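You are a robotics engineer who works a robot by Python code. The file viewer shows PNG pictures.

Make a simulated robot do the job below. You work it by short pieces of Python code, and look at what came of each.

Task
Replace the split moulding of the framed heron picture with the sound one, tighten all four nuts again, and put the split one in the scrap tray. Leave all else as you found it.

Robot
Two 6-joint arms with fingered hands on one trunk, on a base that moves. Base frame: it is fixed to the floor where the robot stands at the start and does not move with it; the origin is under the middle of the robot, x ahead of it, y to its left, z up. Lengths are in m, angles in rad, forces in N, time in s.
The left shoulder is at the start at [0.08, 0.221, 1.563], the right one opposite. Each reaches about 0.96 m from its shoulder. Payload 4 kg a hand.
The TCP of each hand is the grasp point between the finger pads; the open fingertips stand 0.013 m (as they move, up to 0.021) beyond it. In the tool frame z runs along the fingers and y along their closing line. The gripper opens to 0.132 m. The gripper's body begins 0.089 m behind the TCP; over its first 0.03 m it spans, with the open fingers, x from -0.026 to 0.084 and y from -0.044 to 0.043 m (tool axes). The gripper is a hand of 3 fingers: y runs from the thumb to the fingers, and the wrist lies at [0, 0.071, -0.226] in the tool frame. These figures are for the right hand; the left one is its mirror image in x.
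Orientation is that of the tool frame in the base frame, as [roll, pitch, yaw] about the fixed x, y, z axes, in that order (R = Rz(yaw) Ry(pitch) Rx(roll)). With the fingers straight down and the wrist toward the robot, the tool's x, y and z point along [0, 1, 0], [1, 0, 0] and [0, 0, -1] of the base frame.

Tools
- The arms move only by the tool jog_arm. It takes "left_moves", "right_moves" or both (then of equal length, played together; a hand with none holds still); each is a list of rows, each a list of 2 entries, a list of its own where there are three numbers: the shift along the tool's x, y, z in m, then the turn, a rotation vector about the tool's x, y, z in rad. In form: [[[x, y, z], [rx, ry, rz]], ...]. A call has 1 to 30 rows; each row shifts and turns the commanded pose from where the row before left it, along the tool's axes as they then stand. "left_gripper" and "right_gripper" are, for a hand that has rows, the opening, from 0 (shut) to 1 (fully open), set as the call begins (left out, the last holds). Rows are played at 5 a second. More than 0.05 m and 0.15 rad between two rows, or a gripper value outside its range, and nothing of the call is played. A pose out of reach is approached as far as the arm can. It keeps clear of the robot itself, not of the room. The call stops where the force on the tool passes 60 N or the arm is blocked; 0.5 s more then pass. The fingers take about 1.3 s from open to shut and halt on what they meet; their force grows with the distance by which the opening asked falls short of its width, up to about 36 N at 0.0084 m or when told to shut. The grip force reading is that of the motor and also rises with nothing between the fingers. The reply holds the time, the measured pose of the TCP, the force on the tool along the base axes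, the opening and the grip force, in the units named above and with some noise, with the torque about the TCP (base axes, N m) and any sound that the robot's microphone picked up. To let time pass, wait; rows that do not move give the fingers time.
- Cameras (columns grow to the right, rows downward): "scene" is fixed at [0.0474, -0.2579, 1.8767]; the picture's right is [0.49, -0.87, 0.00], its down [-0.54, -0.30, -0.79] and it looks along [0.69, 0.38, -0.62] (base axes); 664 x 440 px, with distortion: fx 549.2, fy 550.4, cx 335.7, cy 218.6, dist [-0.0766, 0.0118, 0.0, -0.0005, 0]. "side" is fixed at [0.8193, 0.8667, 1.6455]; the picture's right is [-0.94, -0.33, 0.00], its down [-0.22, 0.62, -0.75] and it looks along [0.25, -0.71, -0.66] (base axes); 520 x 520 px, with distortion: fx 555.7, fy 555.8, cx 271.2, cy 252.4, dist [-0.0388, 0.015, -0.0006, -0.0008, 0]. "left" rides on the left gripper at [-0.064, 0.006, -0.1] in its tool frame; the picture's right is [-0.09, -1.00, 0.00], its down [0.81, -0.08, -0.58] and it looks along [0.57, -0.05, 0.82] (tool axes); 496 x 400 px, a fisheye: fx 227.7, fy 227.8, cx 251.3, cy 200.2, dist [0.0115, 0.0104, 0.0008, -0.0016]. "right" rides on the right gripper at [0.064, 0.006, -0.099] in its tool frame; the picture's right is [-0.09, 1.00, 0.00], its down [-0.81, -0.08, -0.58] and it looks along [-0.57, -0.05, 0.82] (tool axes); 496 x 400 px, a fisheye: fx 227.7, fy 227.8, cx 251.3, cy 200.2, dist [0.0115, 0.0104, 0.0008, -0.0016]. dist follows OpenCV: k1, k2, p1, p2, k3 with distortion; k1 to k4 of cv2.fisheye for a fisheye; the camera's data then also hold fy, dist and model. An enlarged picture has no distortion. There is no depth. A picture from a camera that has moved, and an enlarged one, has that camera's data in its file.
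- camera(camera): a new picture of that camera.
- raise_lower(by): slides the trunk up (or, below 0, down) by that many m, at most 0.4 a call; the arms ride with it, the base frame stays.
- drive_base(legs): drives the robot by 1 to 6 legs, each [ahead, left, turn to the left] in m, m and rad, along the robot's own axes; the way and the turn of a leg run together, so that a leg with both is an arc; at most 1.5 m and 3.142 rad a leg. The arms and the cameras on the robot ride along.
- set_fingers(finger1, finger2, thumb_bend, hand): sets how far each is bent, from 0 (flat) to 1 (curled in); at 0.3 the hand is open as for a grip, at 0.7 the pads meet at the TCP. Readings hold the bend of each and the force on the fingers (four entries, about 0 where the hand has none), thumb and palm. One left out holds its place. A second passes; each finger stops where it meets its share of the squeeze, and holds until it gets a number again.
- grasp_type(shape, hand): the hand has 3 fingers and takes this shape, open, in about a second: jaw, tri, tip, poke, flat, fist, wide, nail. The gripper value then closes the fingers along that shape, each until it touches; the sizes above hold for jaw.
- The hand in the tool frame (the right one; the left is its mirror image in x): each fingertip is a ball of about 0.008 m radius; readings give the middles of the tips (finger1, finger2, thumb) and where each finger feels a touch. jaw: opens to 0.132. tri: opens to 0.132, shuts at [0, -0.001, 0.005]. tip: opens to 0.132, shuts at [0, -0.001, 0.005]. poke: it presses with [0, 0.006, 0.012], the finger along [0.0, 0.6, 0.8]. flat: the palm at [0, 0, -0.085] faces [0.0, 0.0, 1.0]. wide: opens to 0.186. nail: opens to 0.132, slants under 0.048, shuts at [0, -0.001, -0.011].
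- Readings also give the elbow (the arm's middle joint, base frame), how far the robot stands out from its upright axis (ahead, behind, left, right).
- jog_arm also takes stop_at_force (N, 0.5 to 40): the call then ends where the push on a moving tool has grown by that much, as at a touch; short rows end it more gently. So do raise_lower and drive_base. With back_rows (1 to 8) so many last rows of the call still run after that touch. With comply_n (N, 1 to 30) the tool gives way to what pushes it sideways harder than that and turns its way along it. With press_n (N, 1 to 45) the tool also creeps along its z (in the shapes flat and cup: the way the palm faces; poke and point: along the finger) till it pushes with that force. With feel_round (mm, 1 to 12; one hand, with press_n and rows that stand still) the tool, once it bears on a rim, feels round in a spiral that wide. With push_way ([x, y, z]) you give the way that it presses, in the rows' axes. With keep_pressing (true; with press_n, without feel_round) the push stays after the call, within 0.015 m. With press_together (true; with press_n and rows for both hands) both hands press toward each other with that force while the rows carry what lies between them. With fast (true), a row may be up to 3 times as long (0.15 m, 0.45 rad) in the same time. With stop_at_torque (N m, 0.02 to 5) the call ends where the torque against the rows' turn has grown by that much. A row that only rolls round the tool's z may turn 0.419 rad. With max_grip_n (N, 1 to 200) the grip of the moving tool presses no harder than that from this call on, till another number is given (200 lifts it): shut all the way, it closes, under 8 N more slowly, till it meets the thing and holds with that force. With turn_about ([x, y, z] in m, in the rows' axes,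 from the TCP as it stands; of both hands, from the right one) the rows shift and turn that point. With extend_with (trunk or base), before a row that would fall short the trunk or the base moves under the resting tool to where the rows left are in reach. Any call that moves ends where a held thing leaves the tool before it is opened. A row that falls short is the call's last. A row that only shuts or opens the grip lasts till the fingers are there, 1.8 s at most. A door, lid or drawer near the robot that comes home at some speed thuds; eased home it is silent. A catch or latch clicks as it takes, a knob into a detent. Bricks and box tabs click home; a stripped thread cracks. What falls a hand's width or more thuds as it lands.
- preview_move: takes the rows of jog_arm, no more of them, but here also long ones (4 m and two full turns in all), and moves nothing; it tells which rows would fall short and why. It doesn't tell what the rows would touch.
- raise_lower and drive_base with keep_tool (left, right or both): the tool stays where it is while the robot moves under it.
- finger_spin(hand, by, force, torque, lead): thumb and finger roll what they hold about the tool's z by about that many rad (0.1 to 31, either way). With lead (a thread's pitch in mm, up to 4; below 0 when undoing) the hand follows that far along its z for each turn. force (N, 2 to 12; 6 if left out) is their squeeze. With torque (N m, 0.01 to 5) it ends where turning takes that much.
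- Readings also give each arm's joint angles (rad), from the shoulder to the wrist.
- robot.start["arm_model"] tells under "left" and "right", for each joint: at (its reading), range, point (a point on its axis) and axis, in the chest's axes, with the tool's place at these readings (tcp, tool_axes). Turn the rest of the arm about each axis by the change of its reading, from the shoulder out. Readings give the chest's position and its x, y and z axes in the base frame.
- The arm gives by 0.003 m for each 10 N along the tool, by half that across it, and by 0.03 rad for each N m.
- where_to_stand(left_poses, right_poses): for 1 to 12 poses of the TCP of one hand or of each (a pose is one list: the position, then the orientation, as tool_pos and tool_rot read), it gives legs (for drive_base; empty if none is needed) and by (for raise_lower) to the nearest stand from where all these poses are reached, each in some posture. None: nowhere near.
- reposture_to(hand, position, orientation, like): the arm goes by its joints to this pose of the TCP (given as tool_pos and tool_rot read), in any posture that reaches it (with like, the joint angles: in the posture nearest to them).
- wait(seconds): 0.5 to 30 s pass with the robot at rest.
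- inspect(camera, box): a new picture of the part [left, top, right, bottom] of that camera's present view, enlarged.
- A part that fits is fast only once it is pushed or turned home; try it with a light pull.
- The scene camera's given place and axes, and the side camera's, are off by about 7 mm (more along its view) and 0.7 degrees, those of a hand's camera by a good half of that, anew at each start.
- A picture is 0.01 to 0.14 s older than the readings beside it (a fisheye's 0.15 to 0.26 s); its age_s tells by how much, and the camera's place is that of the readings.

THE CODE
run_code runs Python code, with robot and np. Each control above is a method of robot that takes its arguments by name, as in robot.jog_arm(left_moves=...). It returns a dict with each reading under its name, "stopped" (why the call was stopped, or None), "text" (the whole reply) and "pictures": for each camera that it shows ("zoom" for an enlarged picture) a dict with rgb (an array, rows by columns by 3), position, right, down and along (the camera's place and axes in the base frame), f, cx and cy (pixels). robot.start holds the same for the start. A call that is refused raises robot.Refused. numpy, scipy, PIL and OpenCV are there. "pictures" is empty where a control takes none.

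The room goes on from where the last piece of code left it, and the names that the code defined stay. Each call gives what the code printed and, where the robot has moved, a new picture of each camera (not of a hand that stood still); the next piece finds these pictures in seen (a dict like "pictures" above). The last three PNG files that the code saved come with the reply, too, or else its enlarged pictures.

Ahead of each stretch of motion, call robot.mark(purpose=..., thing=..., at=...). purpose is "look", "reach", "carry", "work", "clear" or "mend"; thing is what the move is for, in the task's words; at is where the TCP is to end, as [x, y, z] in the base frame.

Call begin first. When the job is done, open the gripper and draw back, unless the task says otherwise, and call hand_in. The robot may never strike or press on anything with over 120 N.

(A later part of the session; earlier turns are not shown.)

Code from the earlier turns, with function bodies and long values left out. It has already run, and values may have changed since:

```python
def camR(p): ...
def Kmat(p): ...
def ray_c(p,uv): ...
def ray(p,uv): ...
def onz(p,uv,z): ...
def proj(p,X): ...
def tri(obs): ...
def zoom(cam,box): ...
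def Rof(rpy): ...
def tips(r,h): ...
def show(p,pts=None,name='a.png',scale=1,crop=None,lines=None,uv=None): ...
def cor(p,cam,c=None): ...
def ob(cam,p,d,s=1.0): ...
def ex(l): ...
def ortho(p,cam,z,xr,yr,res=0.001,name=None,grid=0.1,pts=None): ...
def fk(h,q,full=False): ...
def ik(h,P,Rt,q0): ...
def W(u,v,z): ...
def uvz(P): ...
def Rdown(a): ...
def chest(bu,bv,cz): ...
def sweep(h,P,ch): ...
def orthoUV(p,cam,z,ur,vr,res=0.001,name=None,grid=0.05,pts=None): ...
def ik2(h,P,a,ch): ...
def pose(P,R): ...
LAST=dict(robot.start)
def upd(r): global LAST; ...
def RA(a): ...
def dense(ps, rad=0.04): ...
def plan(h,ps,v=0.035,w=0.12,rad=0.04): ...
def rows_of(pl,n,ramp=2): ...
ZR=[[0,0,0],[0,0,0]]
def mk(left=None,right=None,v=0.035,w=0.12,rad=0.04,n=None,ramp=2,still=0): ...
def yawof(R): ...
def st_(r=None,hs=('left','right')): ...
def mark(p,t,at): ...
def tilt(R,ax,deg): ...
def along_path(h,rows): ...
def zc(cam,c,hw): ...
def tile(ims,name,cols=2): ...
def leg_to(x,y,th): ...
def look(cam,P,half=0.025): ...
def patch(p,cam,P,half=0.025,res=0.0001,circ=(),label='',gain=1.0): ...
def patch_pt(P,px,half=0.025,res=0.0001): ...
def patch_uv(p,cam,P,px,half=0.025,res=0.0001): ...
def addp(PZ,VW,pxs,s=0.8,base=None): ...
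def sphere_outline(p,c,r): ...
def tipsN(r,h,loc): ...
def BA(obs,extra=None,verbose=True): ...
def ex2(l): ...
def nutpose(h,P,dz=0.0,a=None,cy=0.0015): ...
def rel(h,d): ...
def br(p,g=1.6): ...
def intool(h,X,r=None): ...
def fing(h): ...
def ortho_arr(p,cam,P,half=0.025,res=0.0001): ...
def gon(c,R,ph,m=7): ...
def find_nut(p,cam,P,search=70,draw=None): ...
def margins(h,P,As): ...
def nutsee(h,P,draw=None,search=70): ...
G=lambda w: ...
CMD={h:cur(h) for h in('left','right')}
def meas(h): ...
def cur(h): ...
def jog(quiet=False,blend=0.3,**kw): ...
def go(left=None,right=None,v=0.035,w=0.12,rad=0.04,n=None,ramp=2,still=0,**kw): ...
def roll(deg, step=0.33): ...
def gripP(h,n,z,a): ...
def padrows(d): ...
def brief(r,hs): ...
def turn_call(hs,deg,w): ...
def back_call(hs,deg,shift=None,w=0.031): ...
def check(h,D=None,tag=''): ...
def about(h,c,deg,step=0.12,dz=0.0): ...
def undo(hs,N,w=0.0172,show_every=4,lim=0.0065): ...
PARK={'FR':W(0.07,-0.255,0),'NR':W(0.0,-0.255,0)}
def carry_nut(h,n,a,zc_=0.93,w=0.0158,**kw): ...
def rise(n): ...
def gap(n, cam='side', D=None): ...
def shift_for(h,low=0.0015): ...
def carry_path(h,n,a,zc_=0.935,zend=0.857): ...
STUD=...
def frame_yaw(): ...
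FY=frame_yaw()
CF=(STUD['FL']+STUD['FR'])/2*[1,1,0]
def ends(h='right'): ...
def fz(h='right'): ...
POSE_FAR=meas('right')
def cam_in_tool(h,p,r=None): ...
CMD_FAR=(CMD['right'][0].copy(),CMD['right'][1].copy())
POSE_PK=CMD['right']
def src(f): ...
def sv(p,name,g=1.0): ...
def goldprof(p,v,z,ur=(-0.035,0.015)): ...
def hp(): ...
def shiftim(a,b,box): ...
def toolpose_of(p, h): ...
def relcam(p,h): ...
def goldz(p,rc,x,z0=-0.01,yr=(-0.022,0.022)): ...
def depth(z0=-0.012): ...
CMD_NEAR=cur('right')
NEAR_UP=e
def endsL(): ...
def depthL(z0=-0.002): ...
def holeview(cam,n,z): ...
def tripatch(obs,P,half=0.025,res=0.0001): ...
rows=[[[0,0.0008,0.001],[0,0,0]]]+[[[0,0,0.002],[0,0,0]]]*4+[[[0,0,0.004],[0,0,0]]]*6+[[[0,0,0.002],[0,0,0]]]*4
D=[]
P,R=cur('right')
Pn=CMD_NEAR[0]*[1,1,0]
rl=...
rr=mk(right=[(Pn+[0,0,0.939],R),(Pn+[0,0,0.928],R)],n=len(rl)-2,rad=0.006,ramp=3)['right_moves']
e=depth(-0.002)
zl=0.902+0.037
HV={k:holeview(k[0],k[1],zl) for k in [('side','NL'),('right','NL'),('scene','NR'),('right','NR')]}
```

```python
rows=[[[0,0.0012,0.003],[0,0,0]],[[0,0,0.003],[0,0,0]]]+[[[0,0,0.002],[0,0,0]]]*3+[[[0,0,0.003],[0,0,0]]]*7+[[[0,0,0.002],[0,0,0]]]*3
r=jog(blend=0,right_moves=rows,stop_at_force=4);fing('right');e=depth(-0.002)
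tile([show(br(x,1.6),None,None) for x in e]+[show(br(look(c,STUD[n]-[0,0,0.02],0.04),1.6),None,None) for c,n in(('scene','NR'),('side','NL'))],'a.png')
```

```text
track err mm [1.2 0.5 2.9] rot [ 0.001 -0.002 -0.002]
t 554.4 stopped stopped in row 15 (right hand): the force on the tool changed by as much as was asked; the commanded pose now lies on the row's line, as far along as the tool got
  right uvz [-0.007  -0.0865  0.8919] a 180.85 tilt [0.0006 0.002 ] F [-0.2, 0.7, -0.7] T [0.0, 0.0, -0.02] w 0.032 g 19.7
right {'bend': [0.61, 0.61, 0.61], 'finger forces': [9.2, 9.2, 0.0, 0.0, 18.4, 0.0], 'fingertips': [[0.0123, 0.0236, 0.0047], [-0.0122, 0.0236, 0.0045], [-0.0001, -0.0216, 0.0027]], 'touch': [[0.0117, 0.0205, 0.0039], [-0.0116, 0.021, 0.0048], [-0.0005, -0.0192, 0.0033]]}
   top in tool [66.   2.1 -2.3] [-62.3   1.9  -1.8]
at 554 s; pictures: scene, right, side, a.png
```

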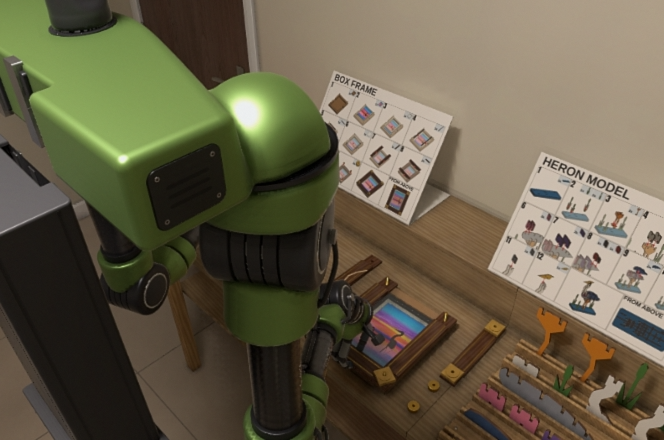

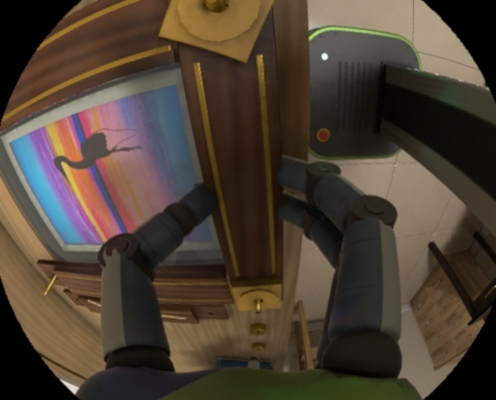

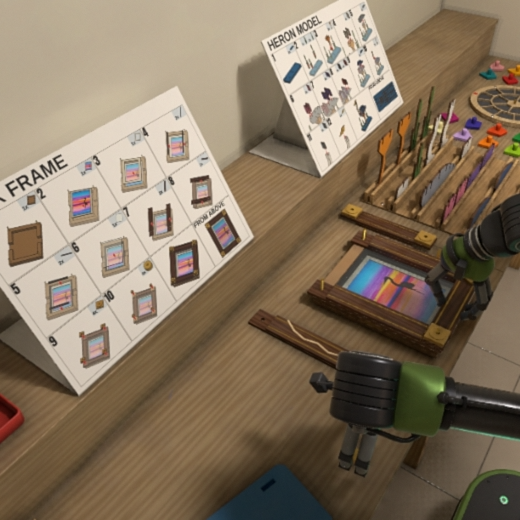

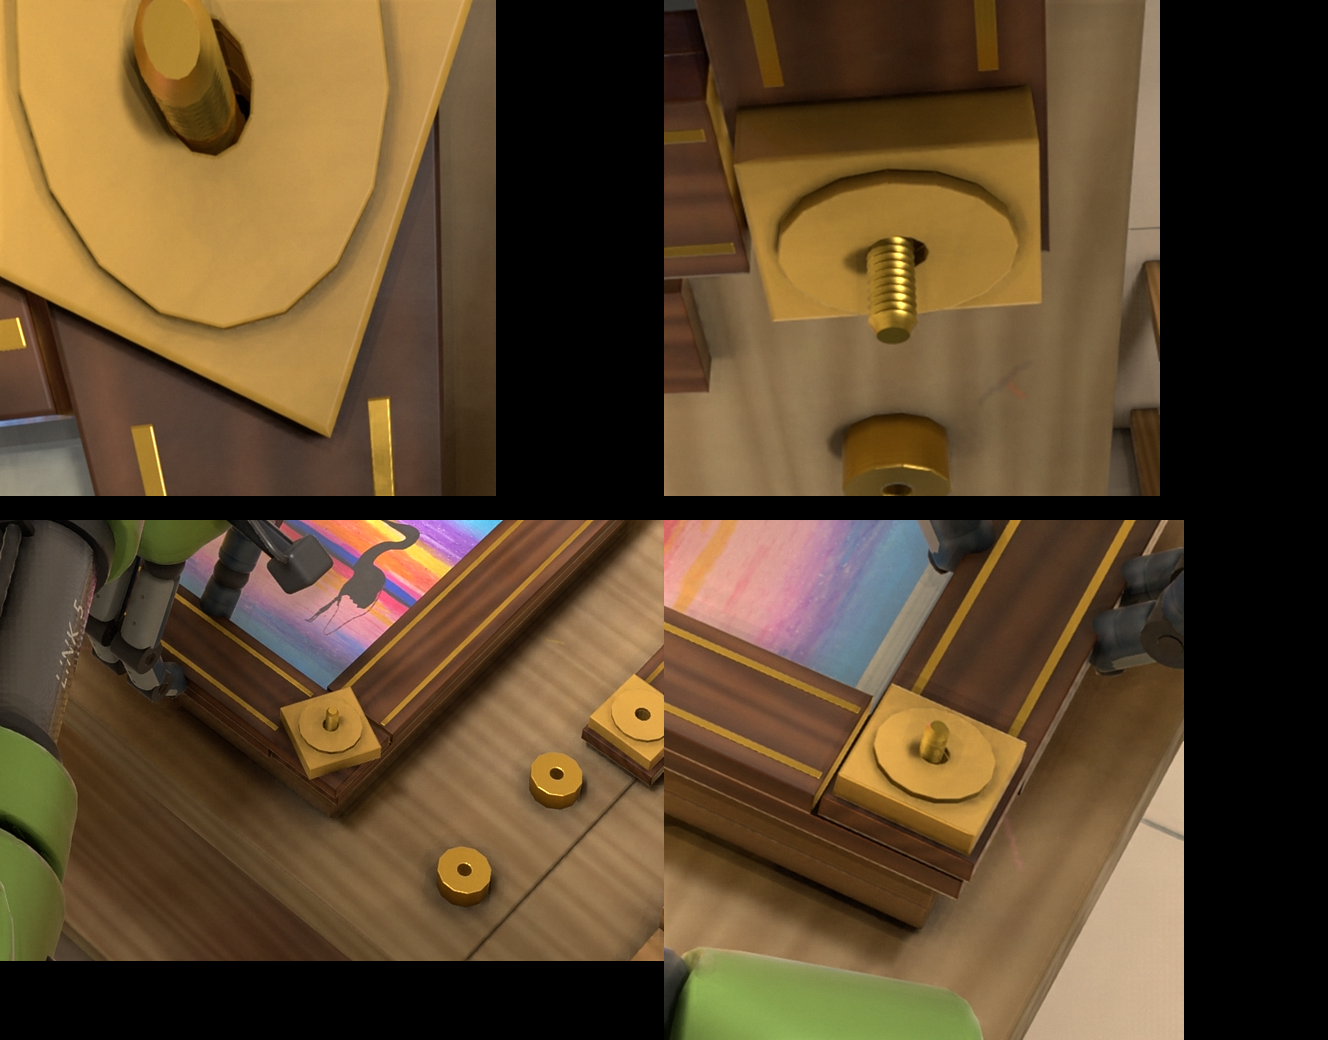

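```python
CMD['right']=(W(-0.0078,-0.0868,0.8915),RA(180+FY))
r=jog(blend=0,right_moves=[[[0,-0.001,0],[0,0,0]],ZR],quiet=True)
mark('clear','near short moulding',STUD['NR']*[1,1,0]+[0,0,0.93])
r=jog(blend=0,right_moves=[ZR,ZR],right_gripper=G(0.055),quiet=True)
p=look('scene',STUD['NR']-[0,0,0.01],0.04);D=[patch(p,'scene',STUD['NR'],circ=(0.0019,),label='stud',gain=1.4),patch(p,'scene',STUD['NR']*[1,1,0]+[0,0,0.9005],label='plate',gain=1.4)]
NRp=STUD['NR']*[1,1,0]
mark('mend','near right corner plate',NRp+[0,0,0.9085])
print(margins('right',NRp+[0,0,0.9085],[154,170,181]))
r=go(right=[(W(-0.007,-0.0868,0.935),RA(180+FY)),(NRp+[0,0,0.935],RA(154)),(NRp+[0,0,0.9105],RA(154))],v=0.02,rad=0.014,still=2,blend=0)
p=look('scene',STUD['NR']-[0,0,0.01],0.05)
tile(D+[fz('right'),show(br(p,1.5),None,None).resize((500,332))],'a.png');print([uvz(t) for t in tips(LAST,'right')])
```

```text
{154: 0.66, 170: 0.46, 181: 0.18}
   track err mm [-0.5 -0.9 -0.4] rot [ 0.002  0.001 -0.002]
t 559.0 stopped None
  right uvz [-0.0077 -0.1782  0.9101] a 154.09 tilt [ 0.001  -0.0016] F [-0.7, -0.4, 0.9] T [0.0, -0.02, 0.0] w 0.0552 g 0.1
[array([-0.0445, -0.1737,  0.9051]), array([-0.0342, -0.152 ,  0.9054]), array([ 0.0259, -0.195 ,  0.9066])]
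at 559 s; pictures: scene, right, side, a.png
```

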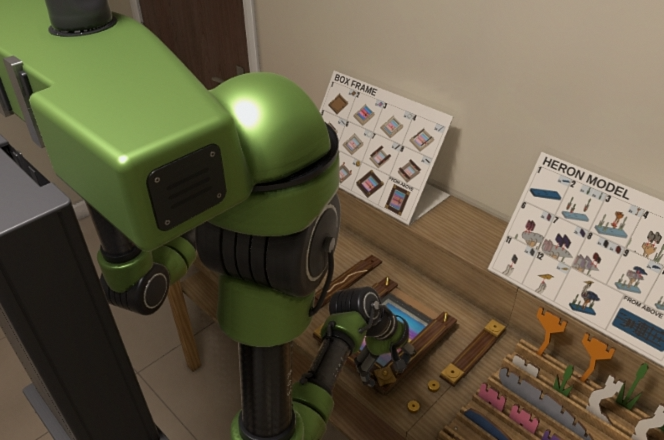

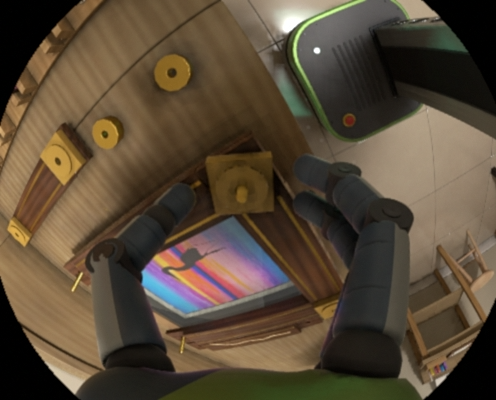

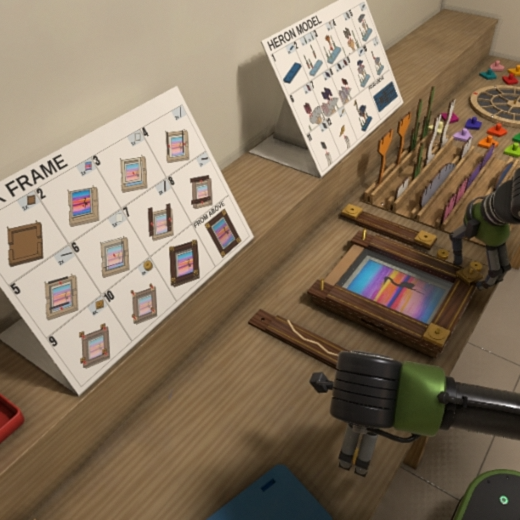

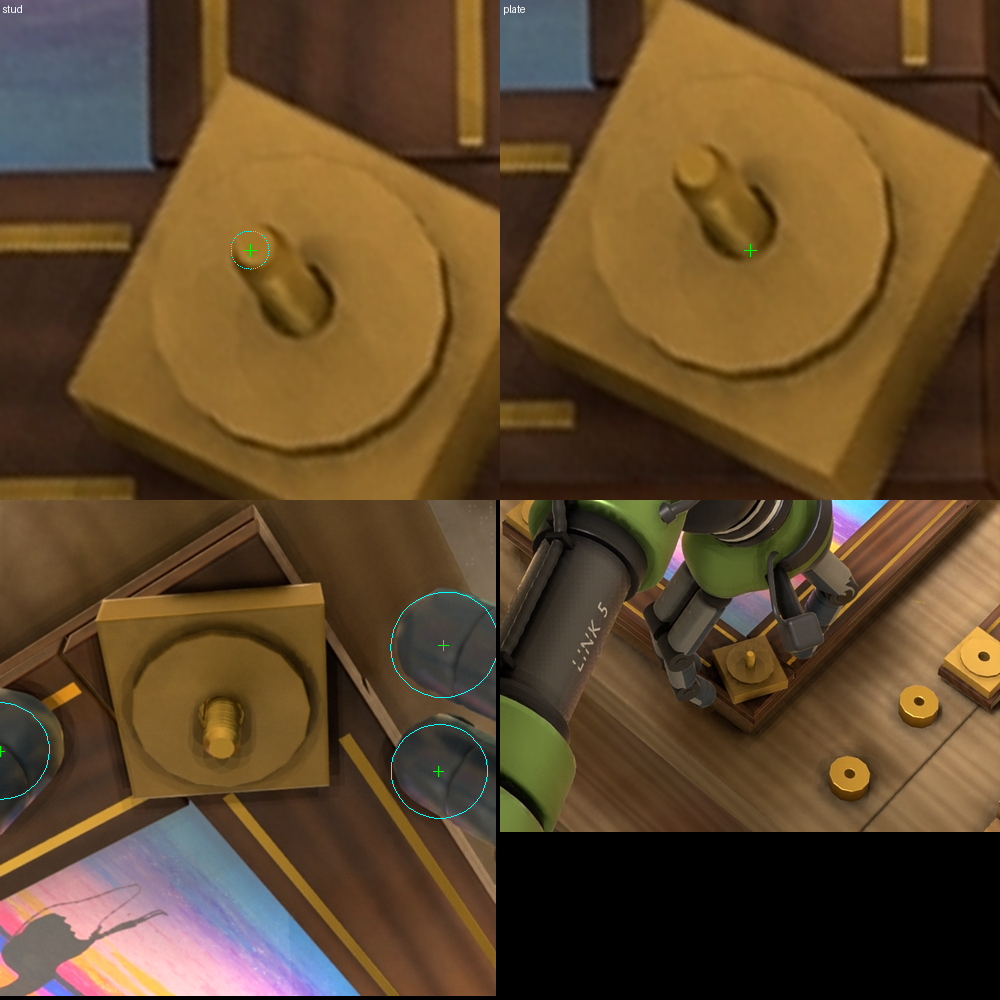

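```python
r=jog(blend=0,right_moves=[[[0,0,0.0015],[0,0,0]],ZR,ZR,ZR,ZR,ZR],right_gripper=G(0.031),max_grip_n=5);fing('right')
r=jog(blend=0,right_moves=roll(26.7,7)+[ZR,ZR]);fing('right')
p=look('scene',STUD['NR']-[0,0,0.01],0.04)
tile([patch(p,'scene',STUD['NR']*[1,1,0]+[0,0,0.902],label='plate',gain=1.4),fz('right')],'a.png')
```

```text
track err mm [-0.6 -0.7  0.9] rot [ 0.002 -0.001 -0.002]
t 560.8 stopped None
  right uvz [-0.0078 -0.178   0.9099] a 154.09 tilt [0.0019 0.0002] F [-1.0, 0.4, 2.2] T [-0.05, 0.01, 0.01] w 0.0328 g 4.8
right {'mean force': [0.03, 0.15, 0.39], 'bend': [0.61, 0.61, 0.6], 'finger forces': [1.2, 1.3, 0.1, 0.0, 1.9, 0.1], 'fingertips': [[0.0119, 0.0234, 0.0049], [-0.0111, 0.0228, 0.0054], [-0.0007, -0.0223, 0.0027]], 'touch': [[0.0119, 0.018, 0.0083], [-0.0111, 0.018, 0.0088], [0.0003, -0.018, 0.0095]]}
   track err mm [ 0.2  0.1 -1.8] rot [-0.001 -0.008 -0.007]
t 562.9 stopped None
  right uvz [-0.007  -0.1772  0.9072] a 181.08 tilt [-0.0007  0.008 ] F [0.4, -0.2, 0.8] T [-0.03, -0.03, -0.02] w 0.0286 g 0.7
right {'mean force': [0.24, 0.28, 1.05], 'bend': [0.62, 0.61, 0.62], 'finger forces': [0.2, 0.1, 0.0, 0.1, 1.2, 0.0], 'fingertips': [[0.0117, 0.0212, 0.0051], [-0.0121, 0.0234, 0.0053], [-0.0003, -0.0219, 0.0046]], 'touch': [None, None, [0.0, -0.0177, 0.0086]]}
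at 563 s; pictures: scene, right, side, a.png
```

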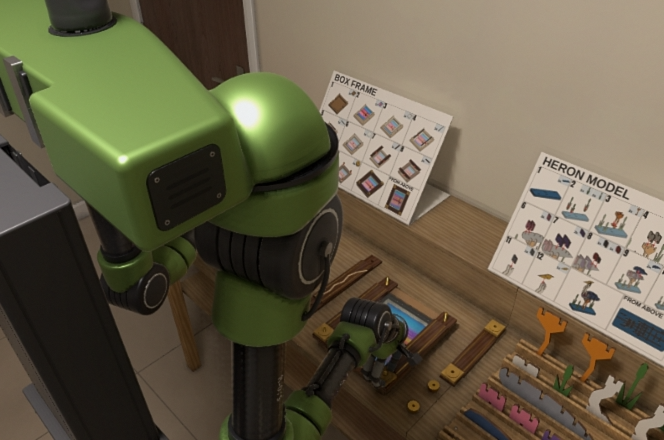

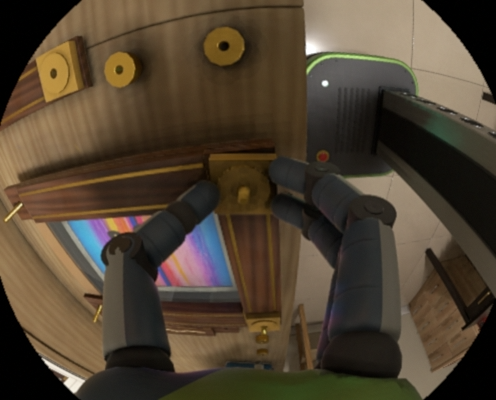

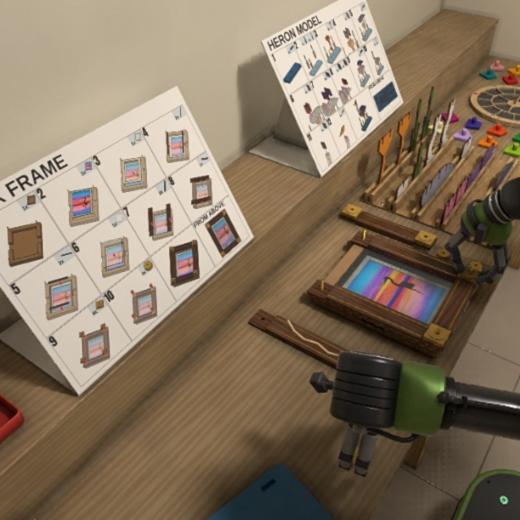

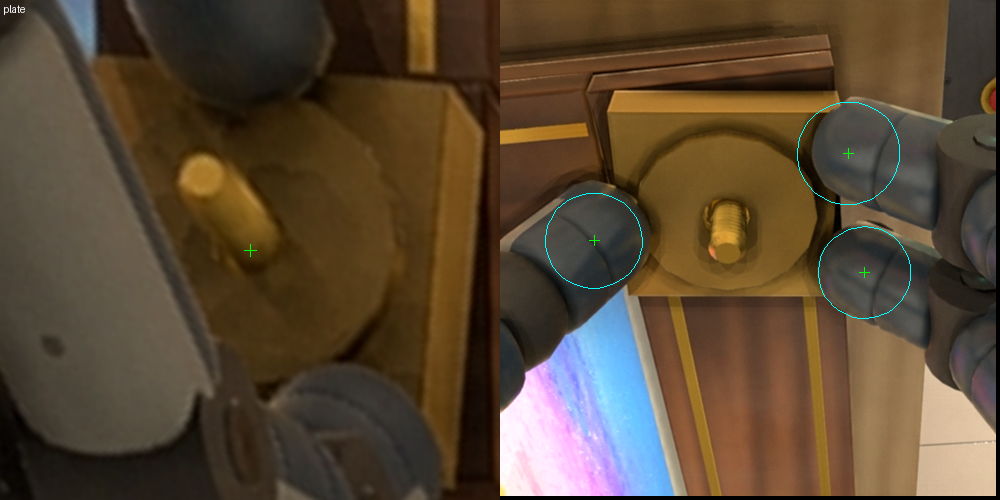

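```python
r=jog(blend=0,right_moves=[ZR,ZR]+roll(3.0,1.5)+[ZR],right_gripper=G(0.026),max_grip_n=5);fing('right')
p=look('scene',STUD['NR']-[0,0,0.01],0.04);p2=zoom('right',[180,130,320,250])
tile([patch(p,'scene',STUD['NR']*[1,1,0]+[0,0,0.902],label='plate',gain=1.6),patch(p2,'right',STUD['NR']*[1,1,0]+[0,0,0.9005],label='plate',gain=1.6)],'a.png')
```

```text
track err mm [ 0.1 -0.1  0.6] rot [ 0.004 -0.004  0.001]
t 564.5 stopped None
  right uvz [-0.0071 -0.1774  0.9096] a 183.65 tilt [0.0033 0.0042] F [-1.8, 0.9, 4.3] T [-0.06, -0.03, 0.0] w 0.0242 g 0.9
right {'bend': [0.63, 0.63, 0.63], 'finger forces': [1.3, 0.4, 0.1, 0.0, 3.1, 0.0], 'fingertips': [[0.0115, 0.02, 0.0052], [-0.0113, 0.0203, 0.006], [-0.0007, -0.0191, 0.0022]], 'touch': [[0.0116, 0.0179, 0.0088], [-0.0108, 0.0168, 0.0096], [-0.0001, -0.0185, 0.0094]]}
at 564 s; pictures: scene, right, side, a.png
```

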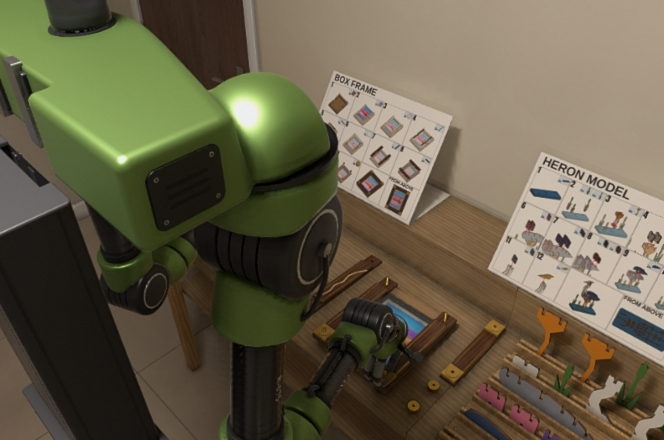

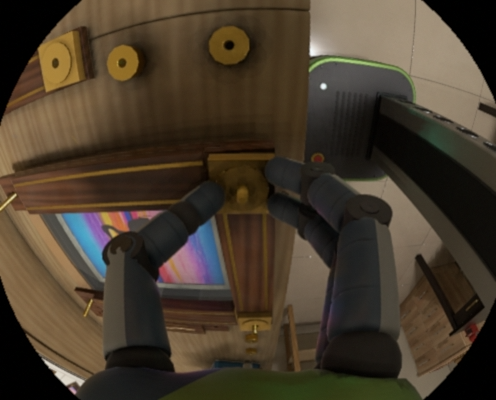

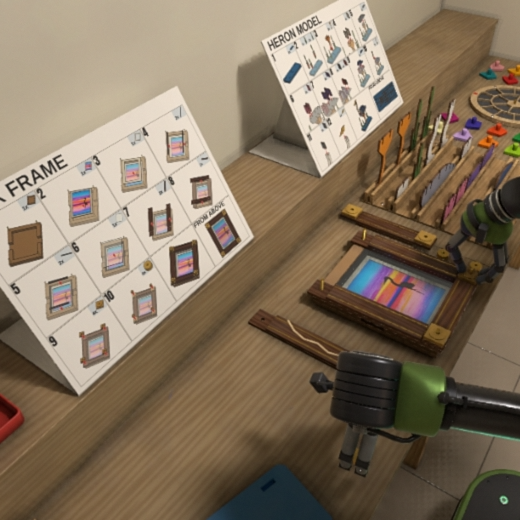

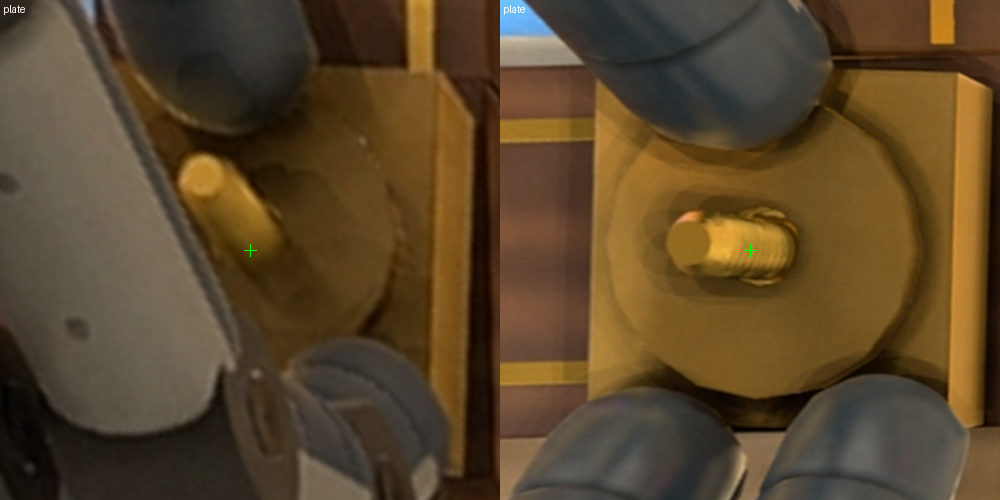

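```python
print(uvz(POSE_PK[0]),uvz(CMD_FAR[0]),uvz(POSE_FAR[0]))
PKH={'far':W(0.298,-0.270,0.8745),'near':W(0.118,-0.270,0.8745)}
HV={};D=[]
for n in PKH:
    for cam in('side','scene'):
        p=look(cam,PKH[n],0.04);HV[(cam,n)]=p;D.append(patch(p,cam,PKH[n],circ=(0.004,),label=n+' '+cam,gain=1.4))
tile(D,'a.png',2)
```

```text
[ 0.208  -0.27    0.8637] [ 0.2231 -0.0858  0.9364] [ 0.2225 -0.0862  0.894 ]
at 564 s; pictures: a.png
```

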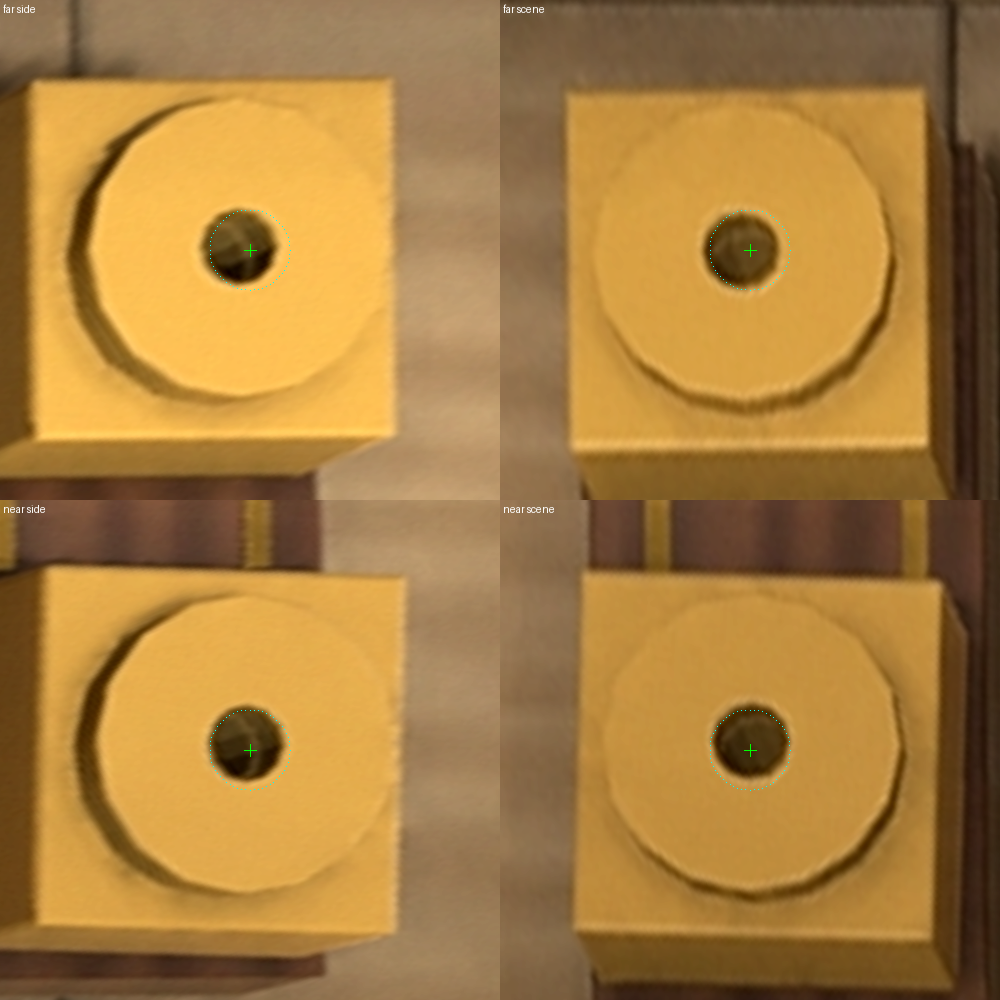

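```python
mark('clear','near right corner plate',NRp+[0,0,0.94])
r=jog(blend=0,right_moves=[ZR,ZR],right_gripper=G(0.052),quiet=True)
TP=W(0.2083,-0.2703,0)
mark('reach','far short moulding',TP+[0,0,0.863])
r=go(right=[(NRp+[0,0,0.945],RA(180)),(TP+[0,0,0.935],RA(92)),(TP+[0,0,0.869],RA(90.2))],v=0.028,w=0.13,rad=[0.018,0.022],blend=0)
r=jog(blend=0,right_moves=[[[0,0,0.0015],[0,0,0]]]*6,stop_at_force=2);fing('right');e=depth(-0.002)
tile([show(br(x,1.6),None,None) for x in e]+[fz('right'),show(br(look('side',TP+[0,0,0.86],0.13),1.6),None,None)],'a.png')
```

```text
track err mm [ 0.6  1.1 -1.5] rot [ 0.003 -0.002 -0.003]
t 571.2 stopped None
  right uvz [ 0.2089 -0.2692  0.8675] a 90.37 tilt [ 0.002  -0.0026] F [-0.3, 0.1, 0.1] T [0.02, 0.02, -0.01] w 0.0524 g 0.0
   track err mm [1.  0.7 4.5] rot [ 0.003 -0.001 -0.003]
t 572.9 stopped stopped in row 6 (right hand): the force on the tool changed by as much as was asked; the commanded pose now lies on the row's line, as far along as the tool got
  right uvz [ 0.2093 -0.2696  0.8645] a 90.37 tilt [ 0.001  -0.0026] F [0.0, -0.1, -0.3] T [0.02, -0.03, -0.01] w 0.0525 g 0.1
right {'bend': [0.54, 0.54, 0.54], 'finger forces': [0.1, 0.1, 0.0, 0.0, 0.1, 0.0], 'fingertips': [[0.0124, 0.0344, 0.0047], [-0.0124, 0.0339, 0.0058], [0.0002, -0.0349, 0.0041]]}
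   top in tool [66.   0.5 -0.5] [-64.2   0.7  -0.4]
at 573 s; pictures: scene, right, side, a.png
```

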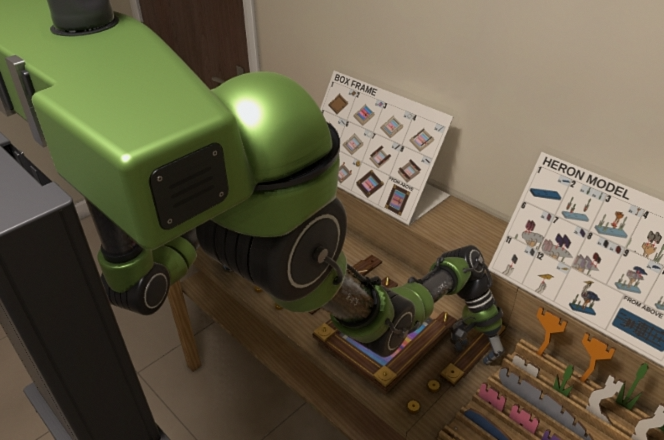

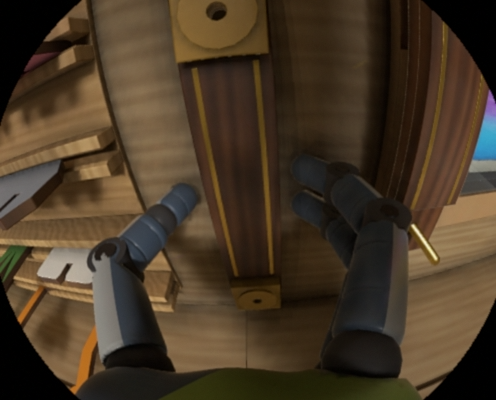

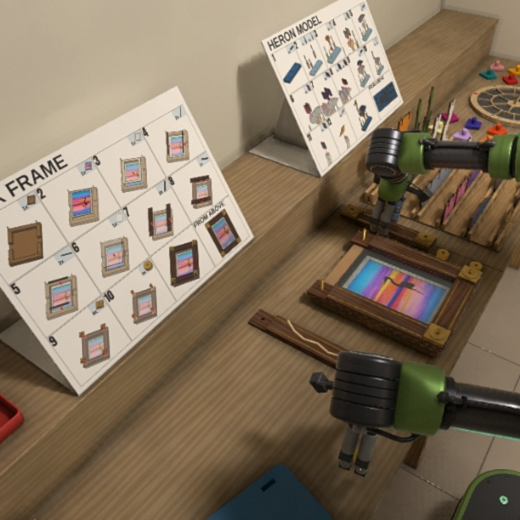

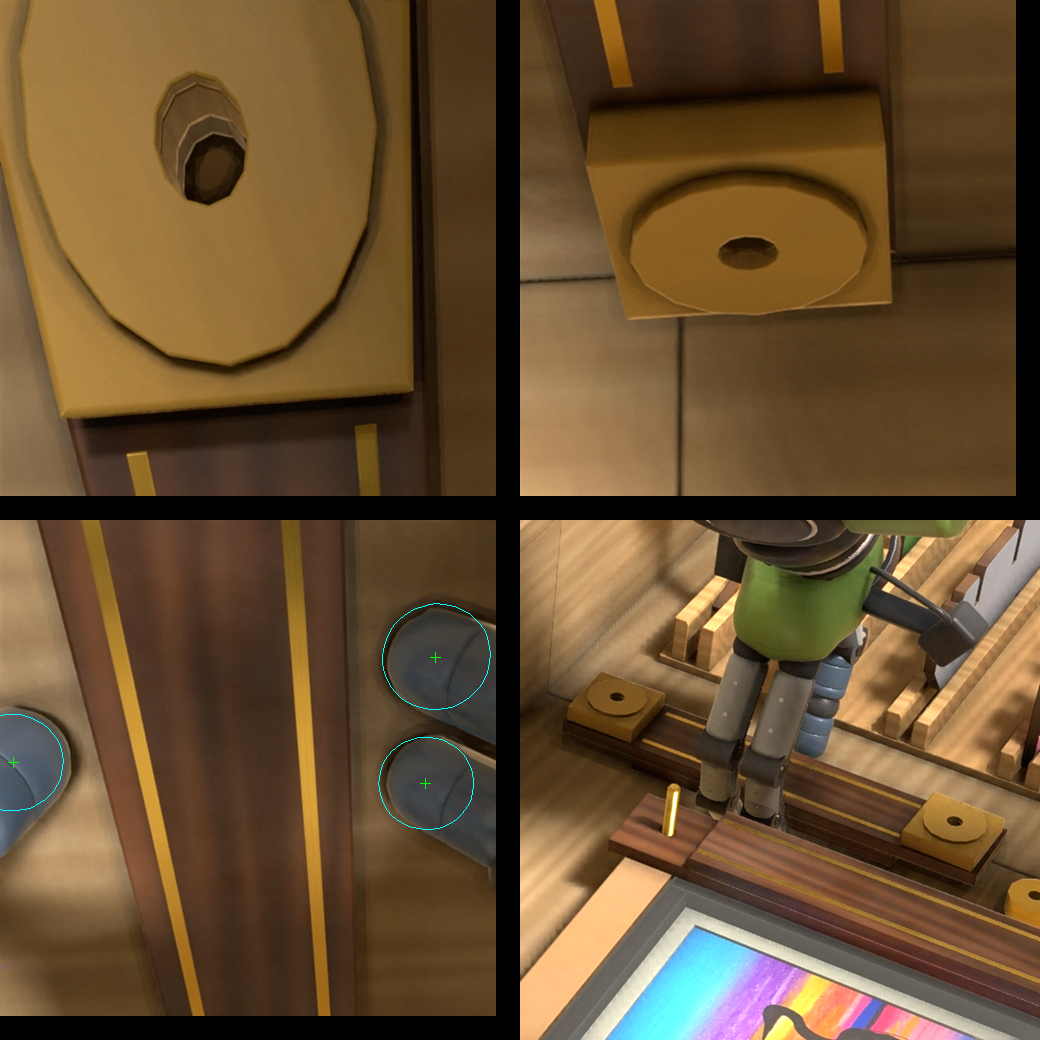

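```python
CMD['right']=(TP+[0,0,0.8640],RA(90.2))
r=jog(blend=0,right_moves=[[[0,0,0.002],[0,0,0]]]+[ZR]*10,right_gripper=0.0,max_grip_n=20);fing('right');e=depth(-0.002)
assert r['right_finger forces'][4]>14
mark('carry','far short moulding',CF+[0,0,0.892])
r=jog(blend=0,right_moves=[[[0,0,-0.003],[0,0,0]]]*2+[ZR]*4);fing('right');e=depth(-0.002)
tile([show(br(x,1.6),None,None) for x in e]+[fz('right')],'a.png',3)
```

```text
track err mm [1.1 1.2 2.1] rot [-0.003 -0.004 -0.002]
t 575.1 stopped None
  right uvz [ 0.2094 -0.2691  0.8641] a 90.31 tilt [0.004  0.0026] F [-0.5, 1.3, 3.1] T [0.09, -0.05, 0.02] w 0.0361 g 20.3
right {'mean force': [-0.15, -0.3, 3.64], 'bend': [0.6, 0.6, 0.59], 'finger forces': [10.9, 11.9, 0.0, 0.0, 19.6, 0.0], 'fingertips': [[0.0119, 0.0249, 0.0052], [-0.0121, 0.0245, 0.005], [-0.0005, -0.0263, 0.0043]], 'touch': [[0.0121, 0.0215, 0.0051], [-0.0111, 0.0214, 0.0071], [-0.0003, -0.0199, 0.0034]]}
   top in tool [66.   1.  -1.3] [-63.8   1.1  -0.7]
   track err mm [ 1.8 -0.4  0.4] rot [ 0.003 -0.003 -0.002]
t 576.5 stopped None
  right uvz [ 0.2101 -0.2707  0.8684] a 90.31 tilt [ 0.003  -0.0026] F [0.2, -0.2, -1.2] T [-0.03, 0.03, -0.01] w 0.0354 g 20.4
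right {'mean force': [0.02, -0.27, -0.69], 'bend': [0.6, 0.6, 0.59], 'finger forces': [9.6, 9.8, 0.1, 0.1, 19.5, 0.0], 'fingertips': [[0.0119, 0.0249, 0.0052], [-0.0121, 0.0245, 0.005], [-0.0005, -0.0263, 0.0043]], 'touch': [[0.0117, 0.0193, 0.0047], [-0.0121, 0.02, 0.0054], [-0.0002, -0.0197, 0.0037]]}
   top in tool [66.   1.1 -1.9] [-64.4   1.1  -0.2]
at 577 s; pictures: scene, right, side, a.png
```

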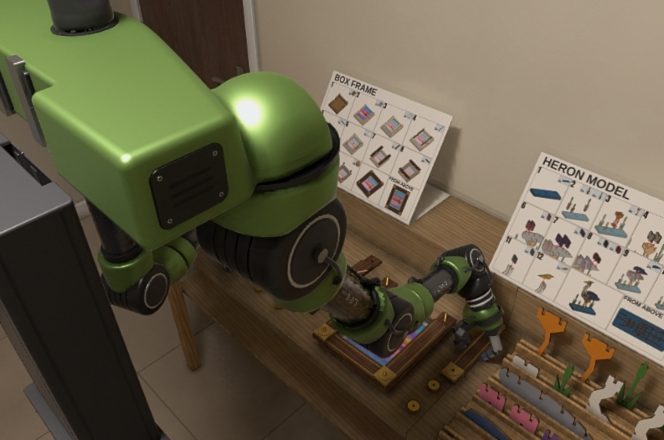

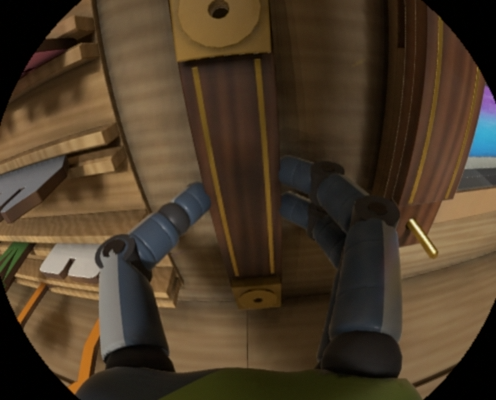

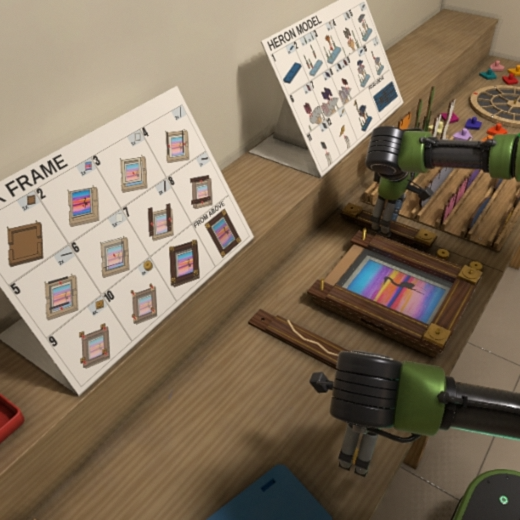

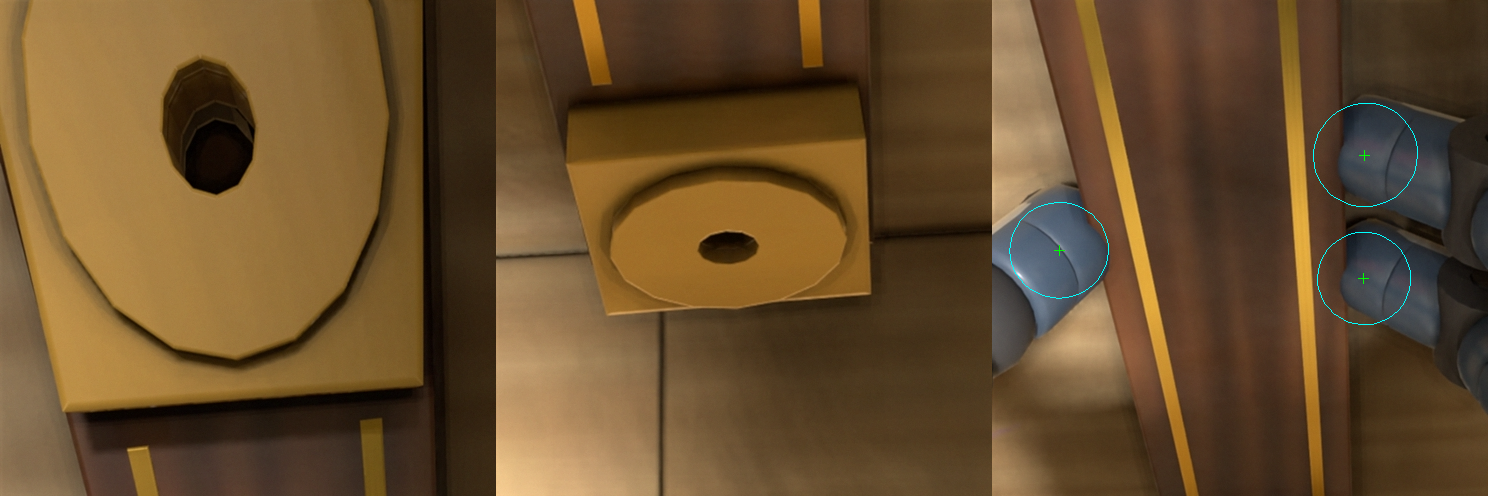

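```python
TF=W(0.2223,-0.0846,0)
r=go(right=[(TP+[0,0,0.945],RA(92)),(W(0.208,-0.15,0.949),RA(140)),(TF+[0,0,0.943],RA(180+FY)),(TF+[0,0,0.929],RA(180+FY))],v=0.018,w=0.1,rad=[0.022,0.03,0.008],ramp=3,still=2,blend=0);fing('right');e=depth(-0.002)
zl=0.9395
HV={k:holeview(k[0],k[1],zl) for k in [('side','FL'),('scene','FL'),('right','FL'),('side','FR'),('scene','FR'),('right','FR')]}
tile([v[1] for v in HV.values()],'a.png',3)
```

```text
track err mm [ 0.7 -0.   0.3] rot [ 0.003 -0.002 -0.002]
t 581.9 stopped None
  right uvz [ 0.223  -0.0846  0.9293] a 180.85 tilt [0.0026 0.002 ] F [-0.3, 0.1, -0.8] T [-0.02, -0.03, -0.03] w 0.0355 g 19.8
right {'mean force': [0.12, -0.18, -0.83], 'bend': [0.6, 0.6, 0.59], 'finger forces': [8.9, 9.6, 0.0, 0.1, 18.5, 0.0], 'fingertips': [[0.0119, 0.0249, 0.0052], [-0.0121, 0.0245, 0.005], [-0.0005, -0.0263, 0.0043]], 'touch': [[0.0121, 0.0203, 0.0054], [-0.011, 0.0208, 0.0054], [0.0004, -0.0199, 0.0034]]}
   top in tool [66.   0.7 -1.3] [-64.2   0.7  -0.4]
at 582 s; pictures: scene, right, side, a.png
```

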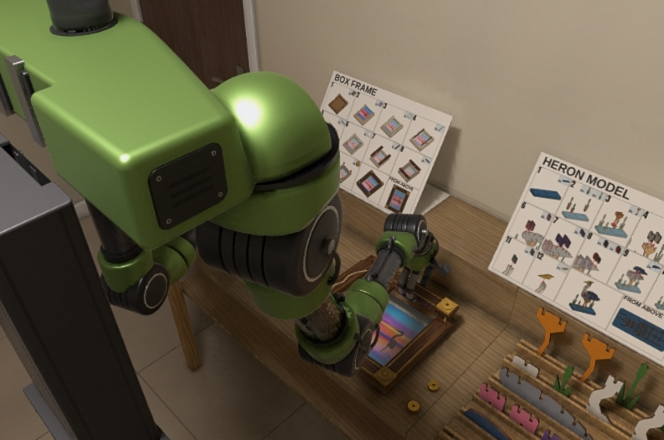

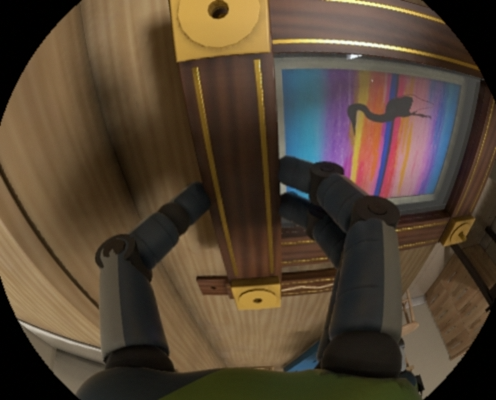

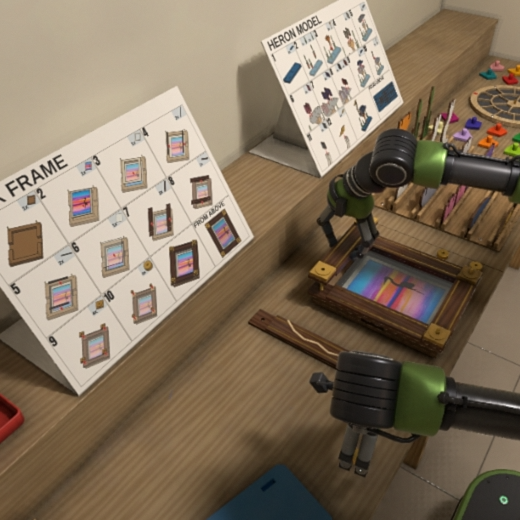

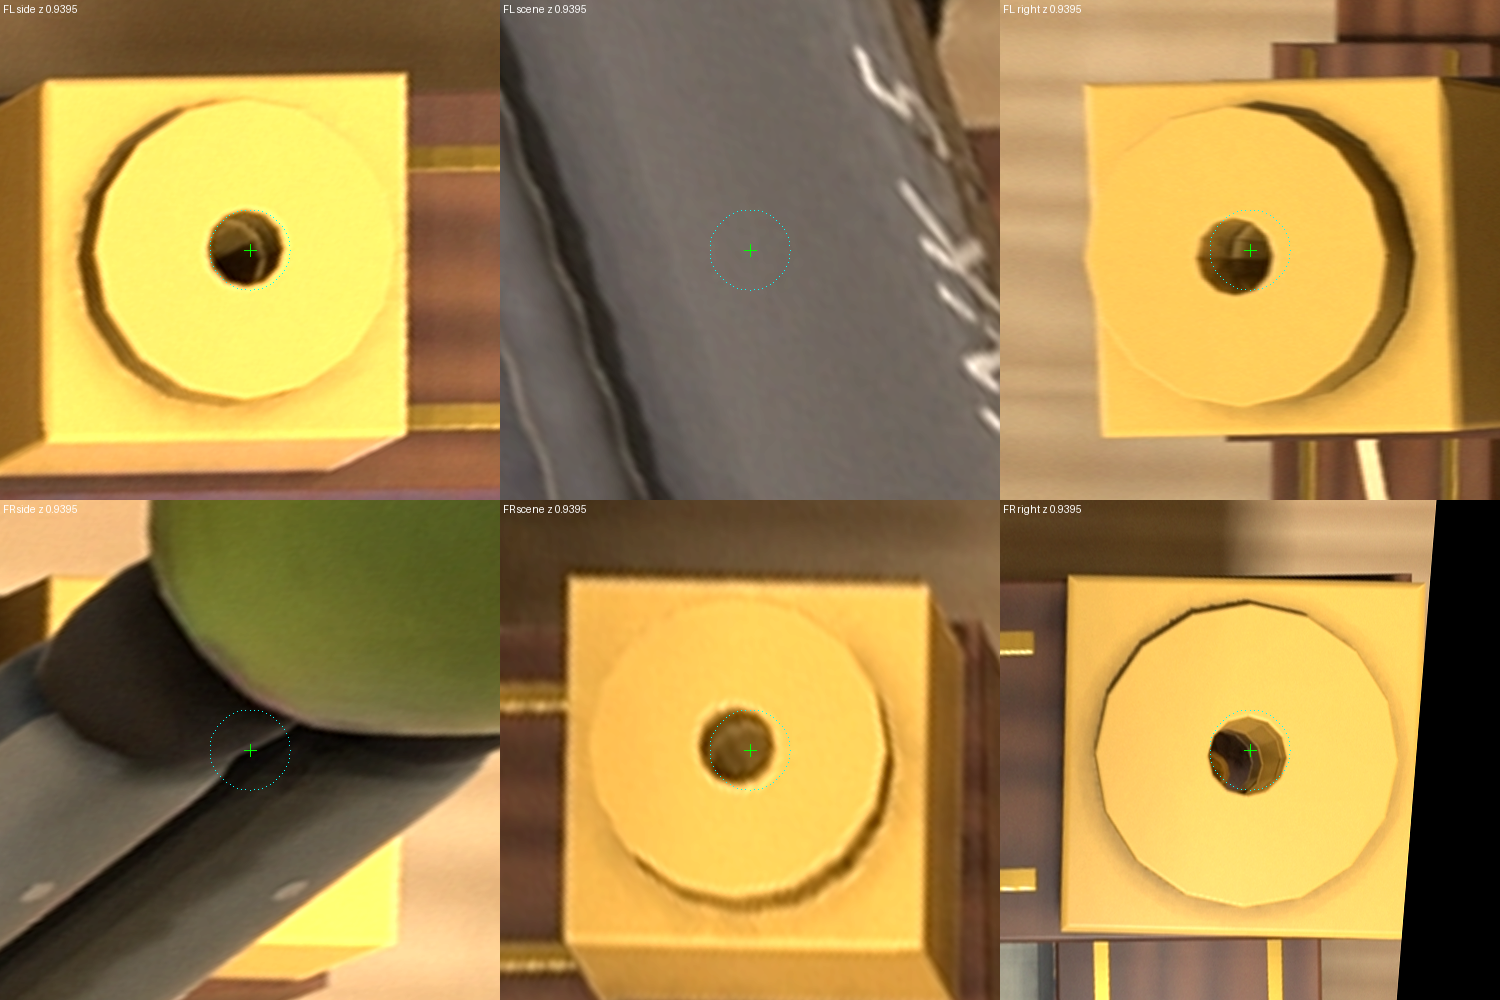

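```python
rows=[[[0.0008,-0.001,0.003],[0,0,-np.radians(0.25)]],[[0,0,0.003],[0,0,0]]]+[[[0,0,0.002],[0,0,0]]]*3+[[[0,0,0.003],[0,0,0]]]*4+[[[0,-0.0004,0.003],[0,0,0]]]+[[[0,0,0.002],[0,0,0]]]*6
r=jog(blend=0,right_moves=rows,stop_at_force=4);fing('right');e=depth(-0.002)
tile([show(br(x,1.3),None,None) for x in e]+[show(br(look(c,STUD[n]-[0,0,0.02],0.04),1.6),None,None) for c,n in(('scene','FR'),('side','FL'))],'a.png')
```

```text
track err mm [-1.2  1.4 28.5] rot [ 0.003 -0.002  0.002]
t 583.8 stopped stopped in row 7 (right hand): the force on the tool changed by as much as was asked; the commanded pose now lies on the row's line, as far along as the tool got
  right uvz [ 0.2225 -0.084   0.9185] a 180.85 tilt [0.0026 0.002 ] F [-1.3, -0.6, -1.4] T [0.0, -0.01, -0.02] w 0.0323 g 19.6
right {'bend': [0.61, 0.61, 0.61], 'finger forces': [7.4, 8.0, 0.0, 0.0, 15.3, 0.1], 'fingertips': [[0.0127, 0.0228, 0.0044], [-0.0123, 0.0231, 0.0035], [-0.0005, -0.0232, 0.0027]], 'touch': [[0.012, 0.0198, 0.0033], [-0.0122, 0.0198, 0.0049], [0.0008, -0.0195, 0.0023]]}
   top in tool [66.   0.5 -0.8] [-64.4   0.7  -0.2]
at 584 s; pictures: scene, right, side, a.png
```

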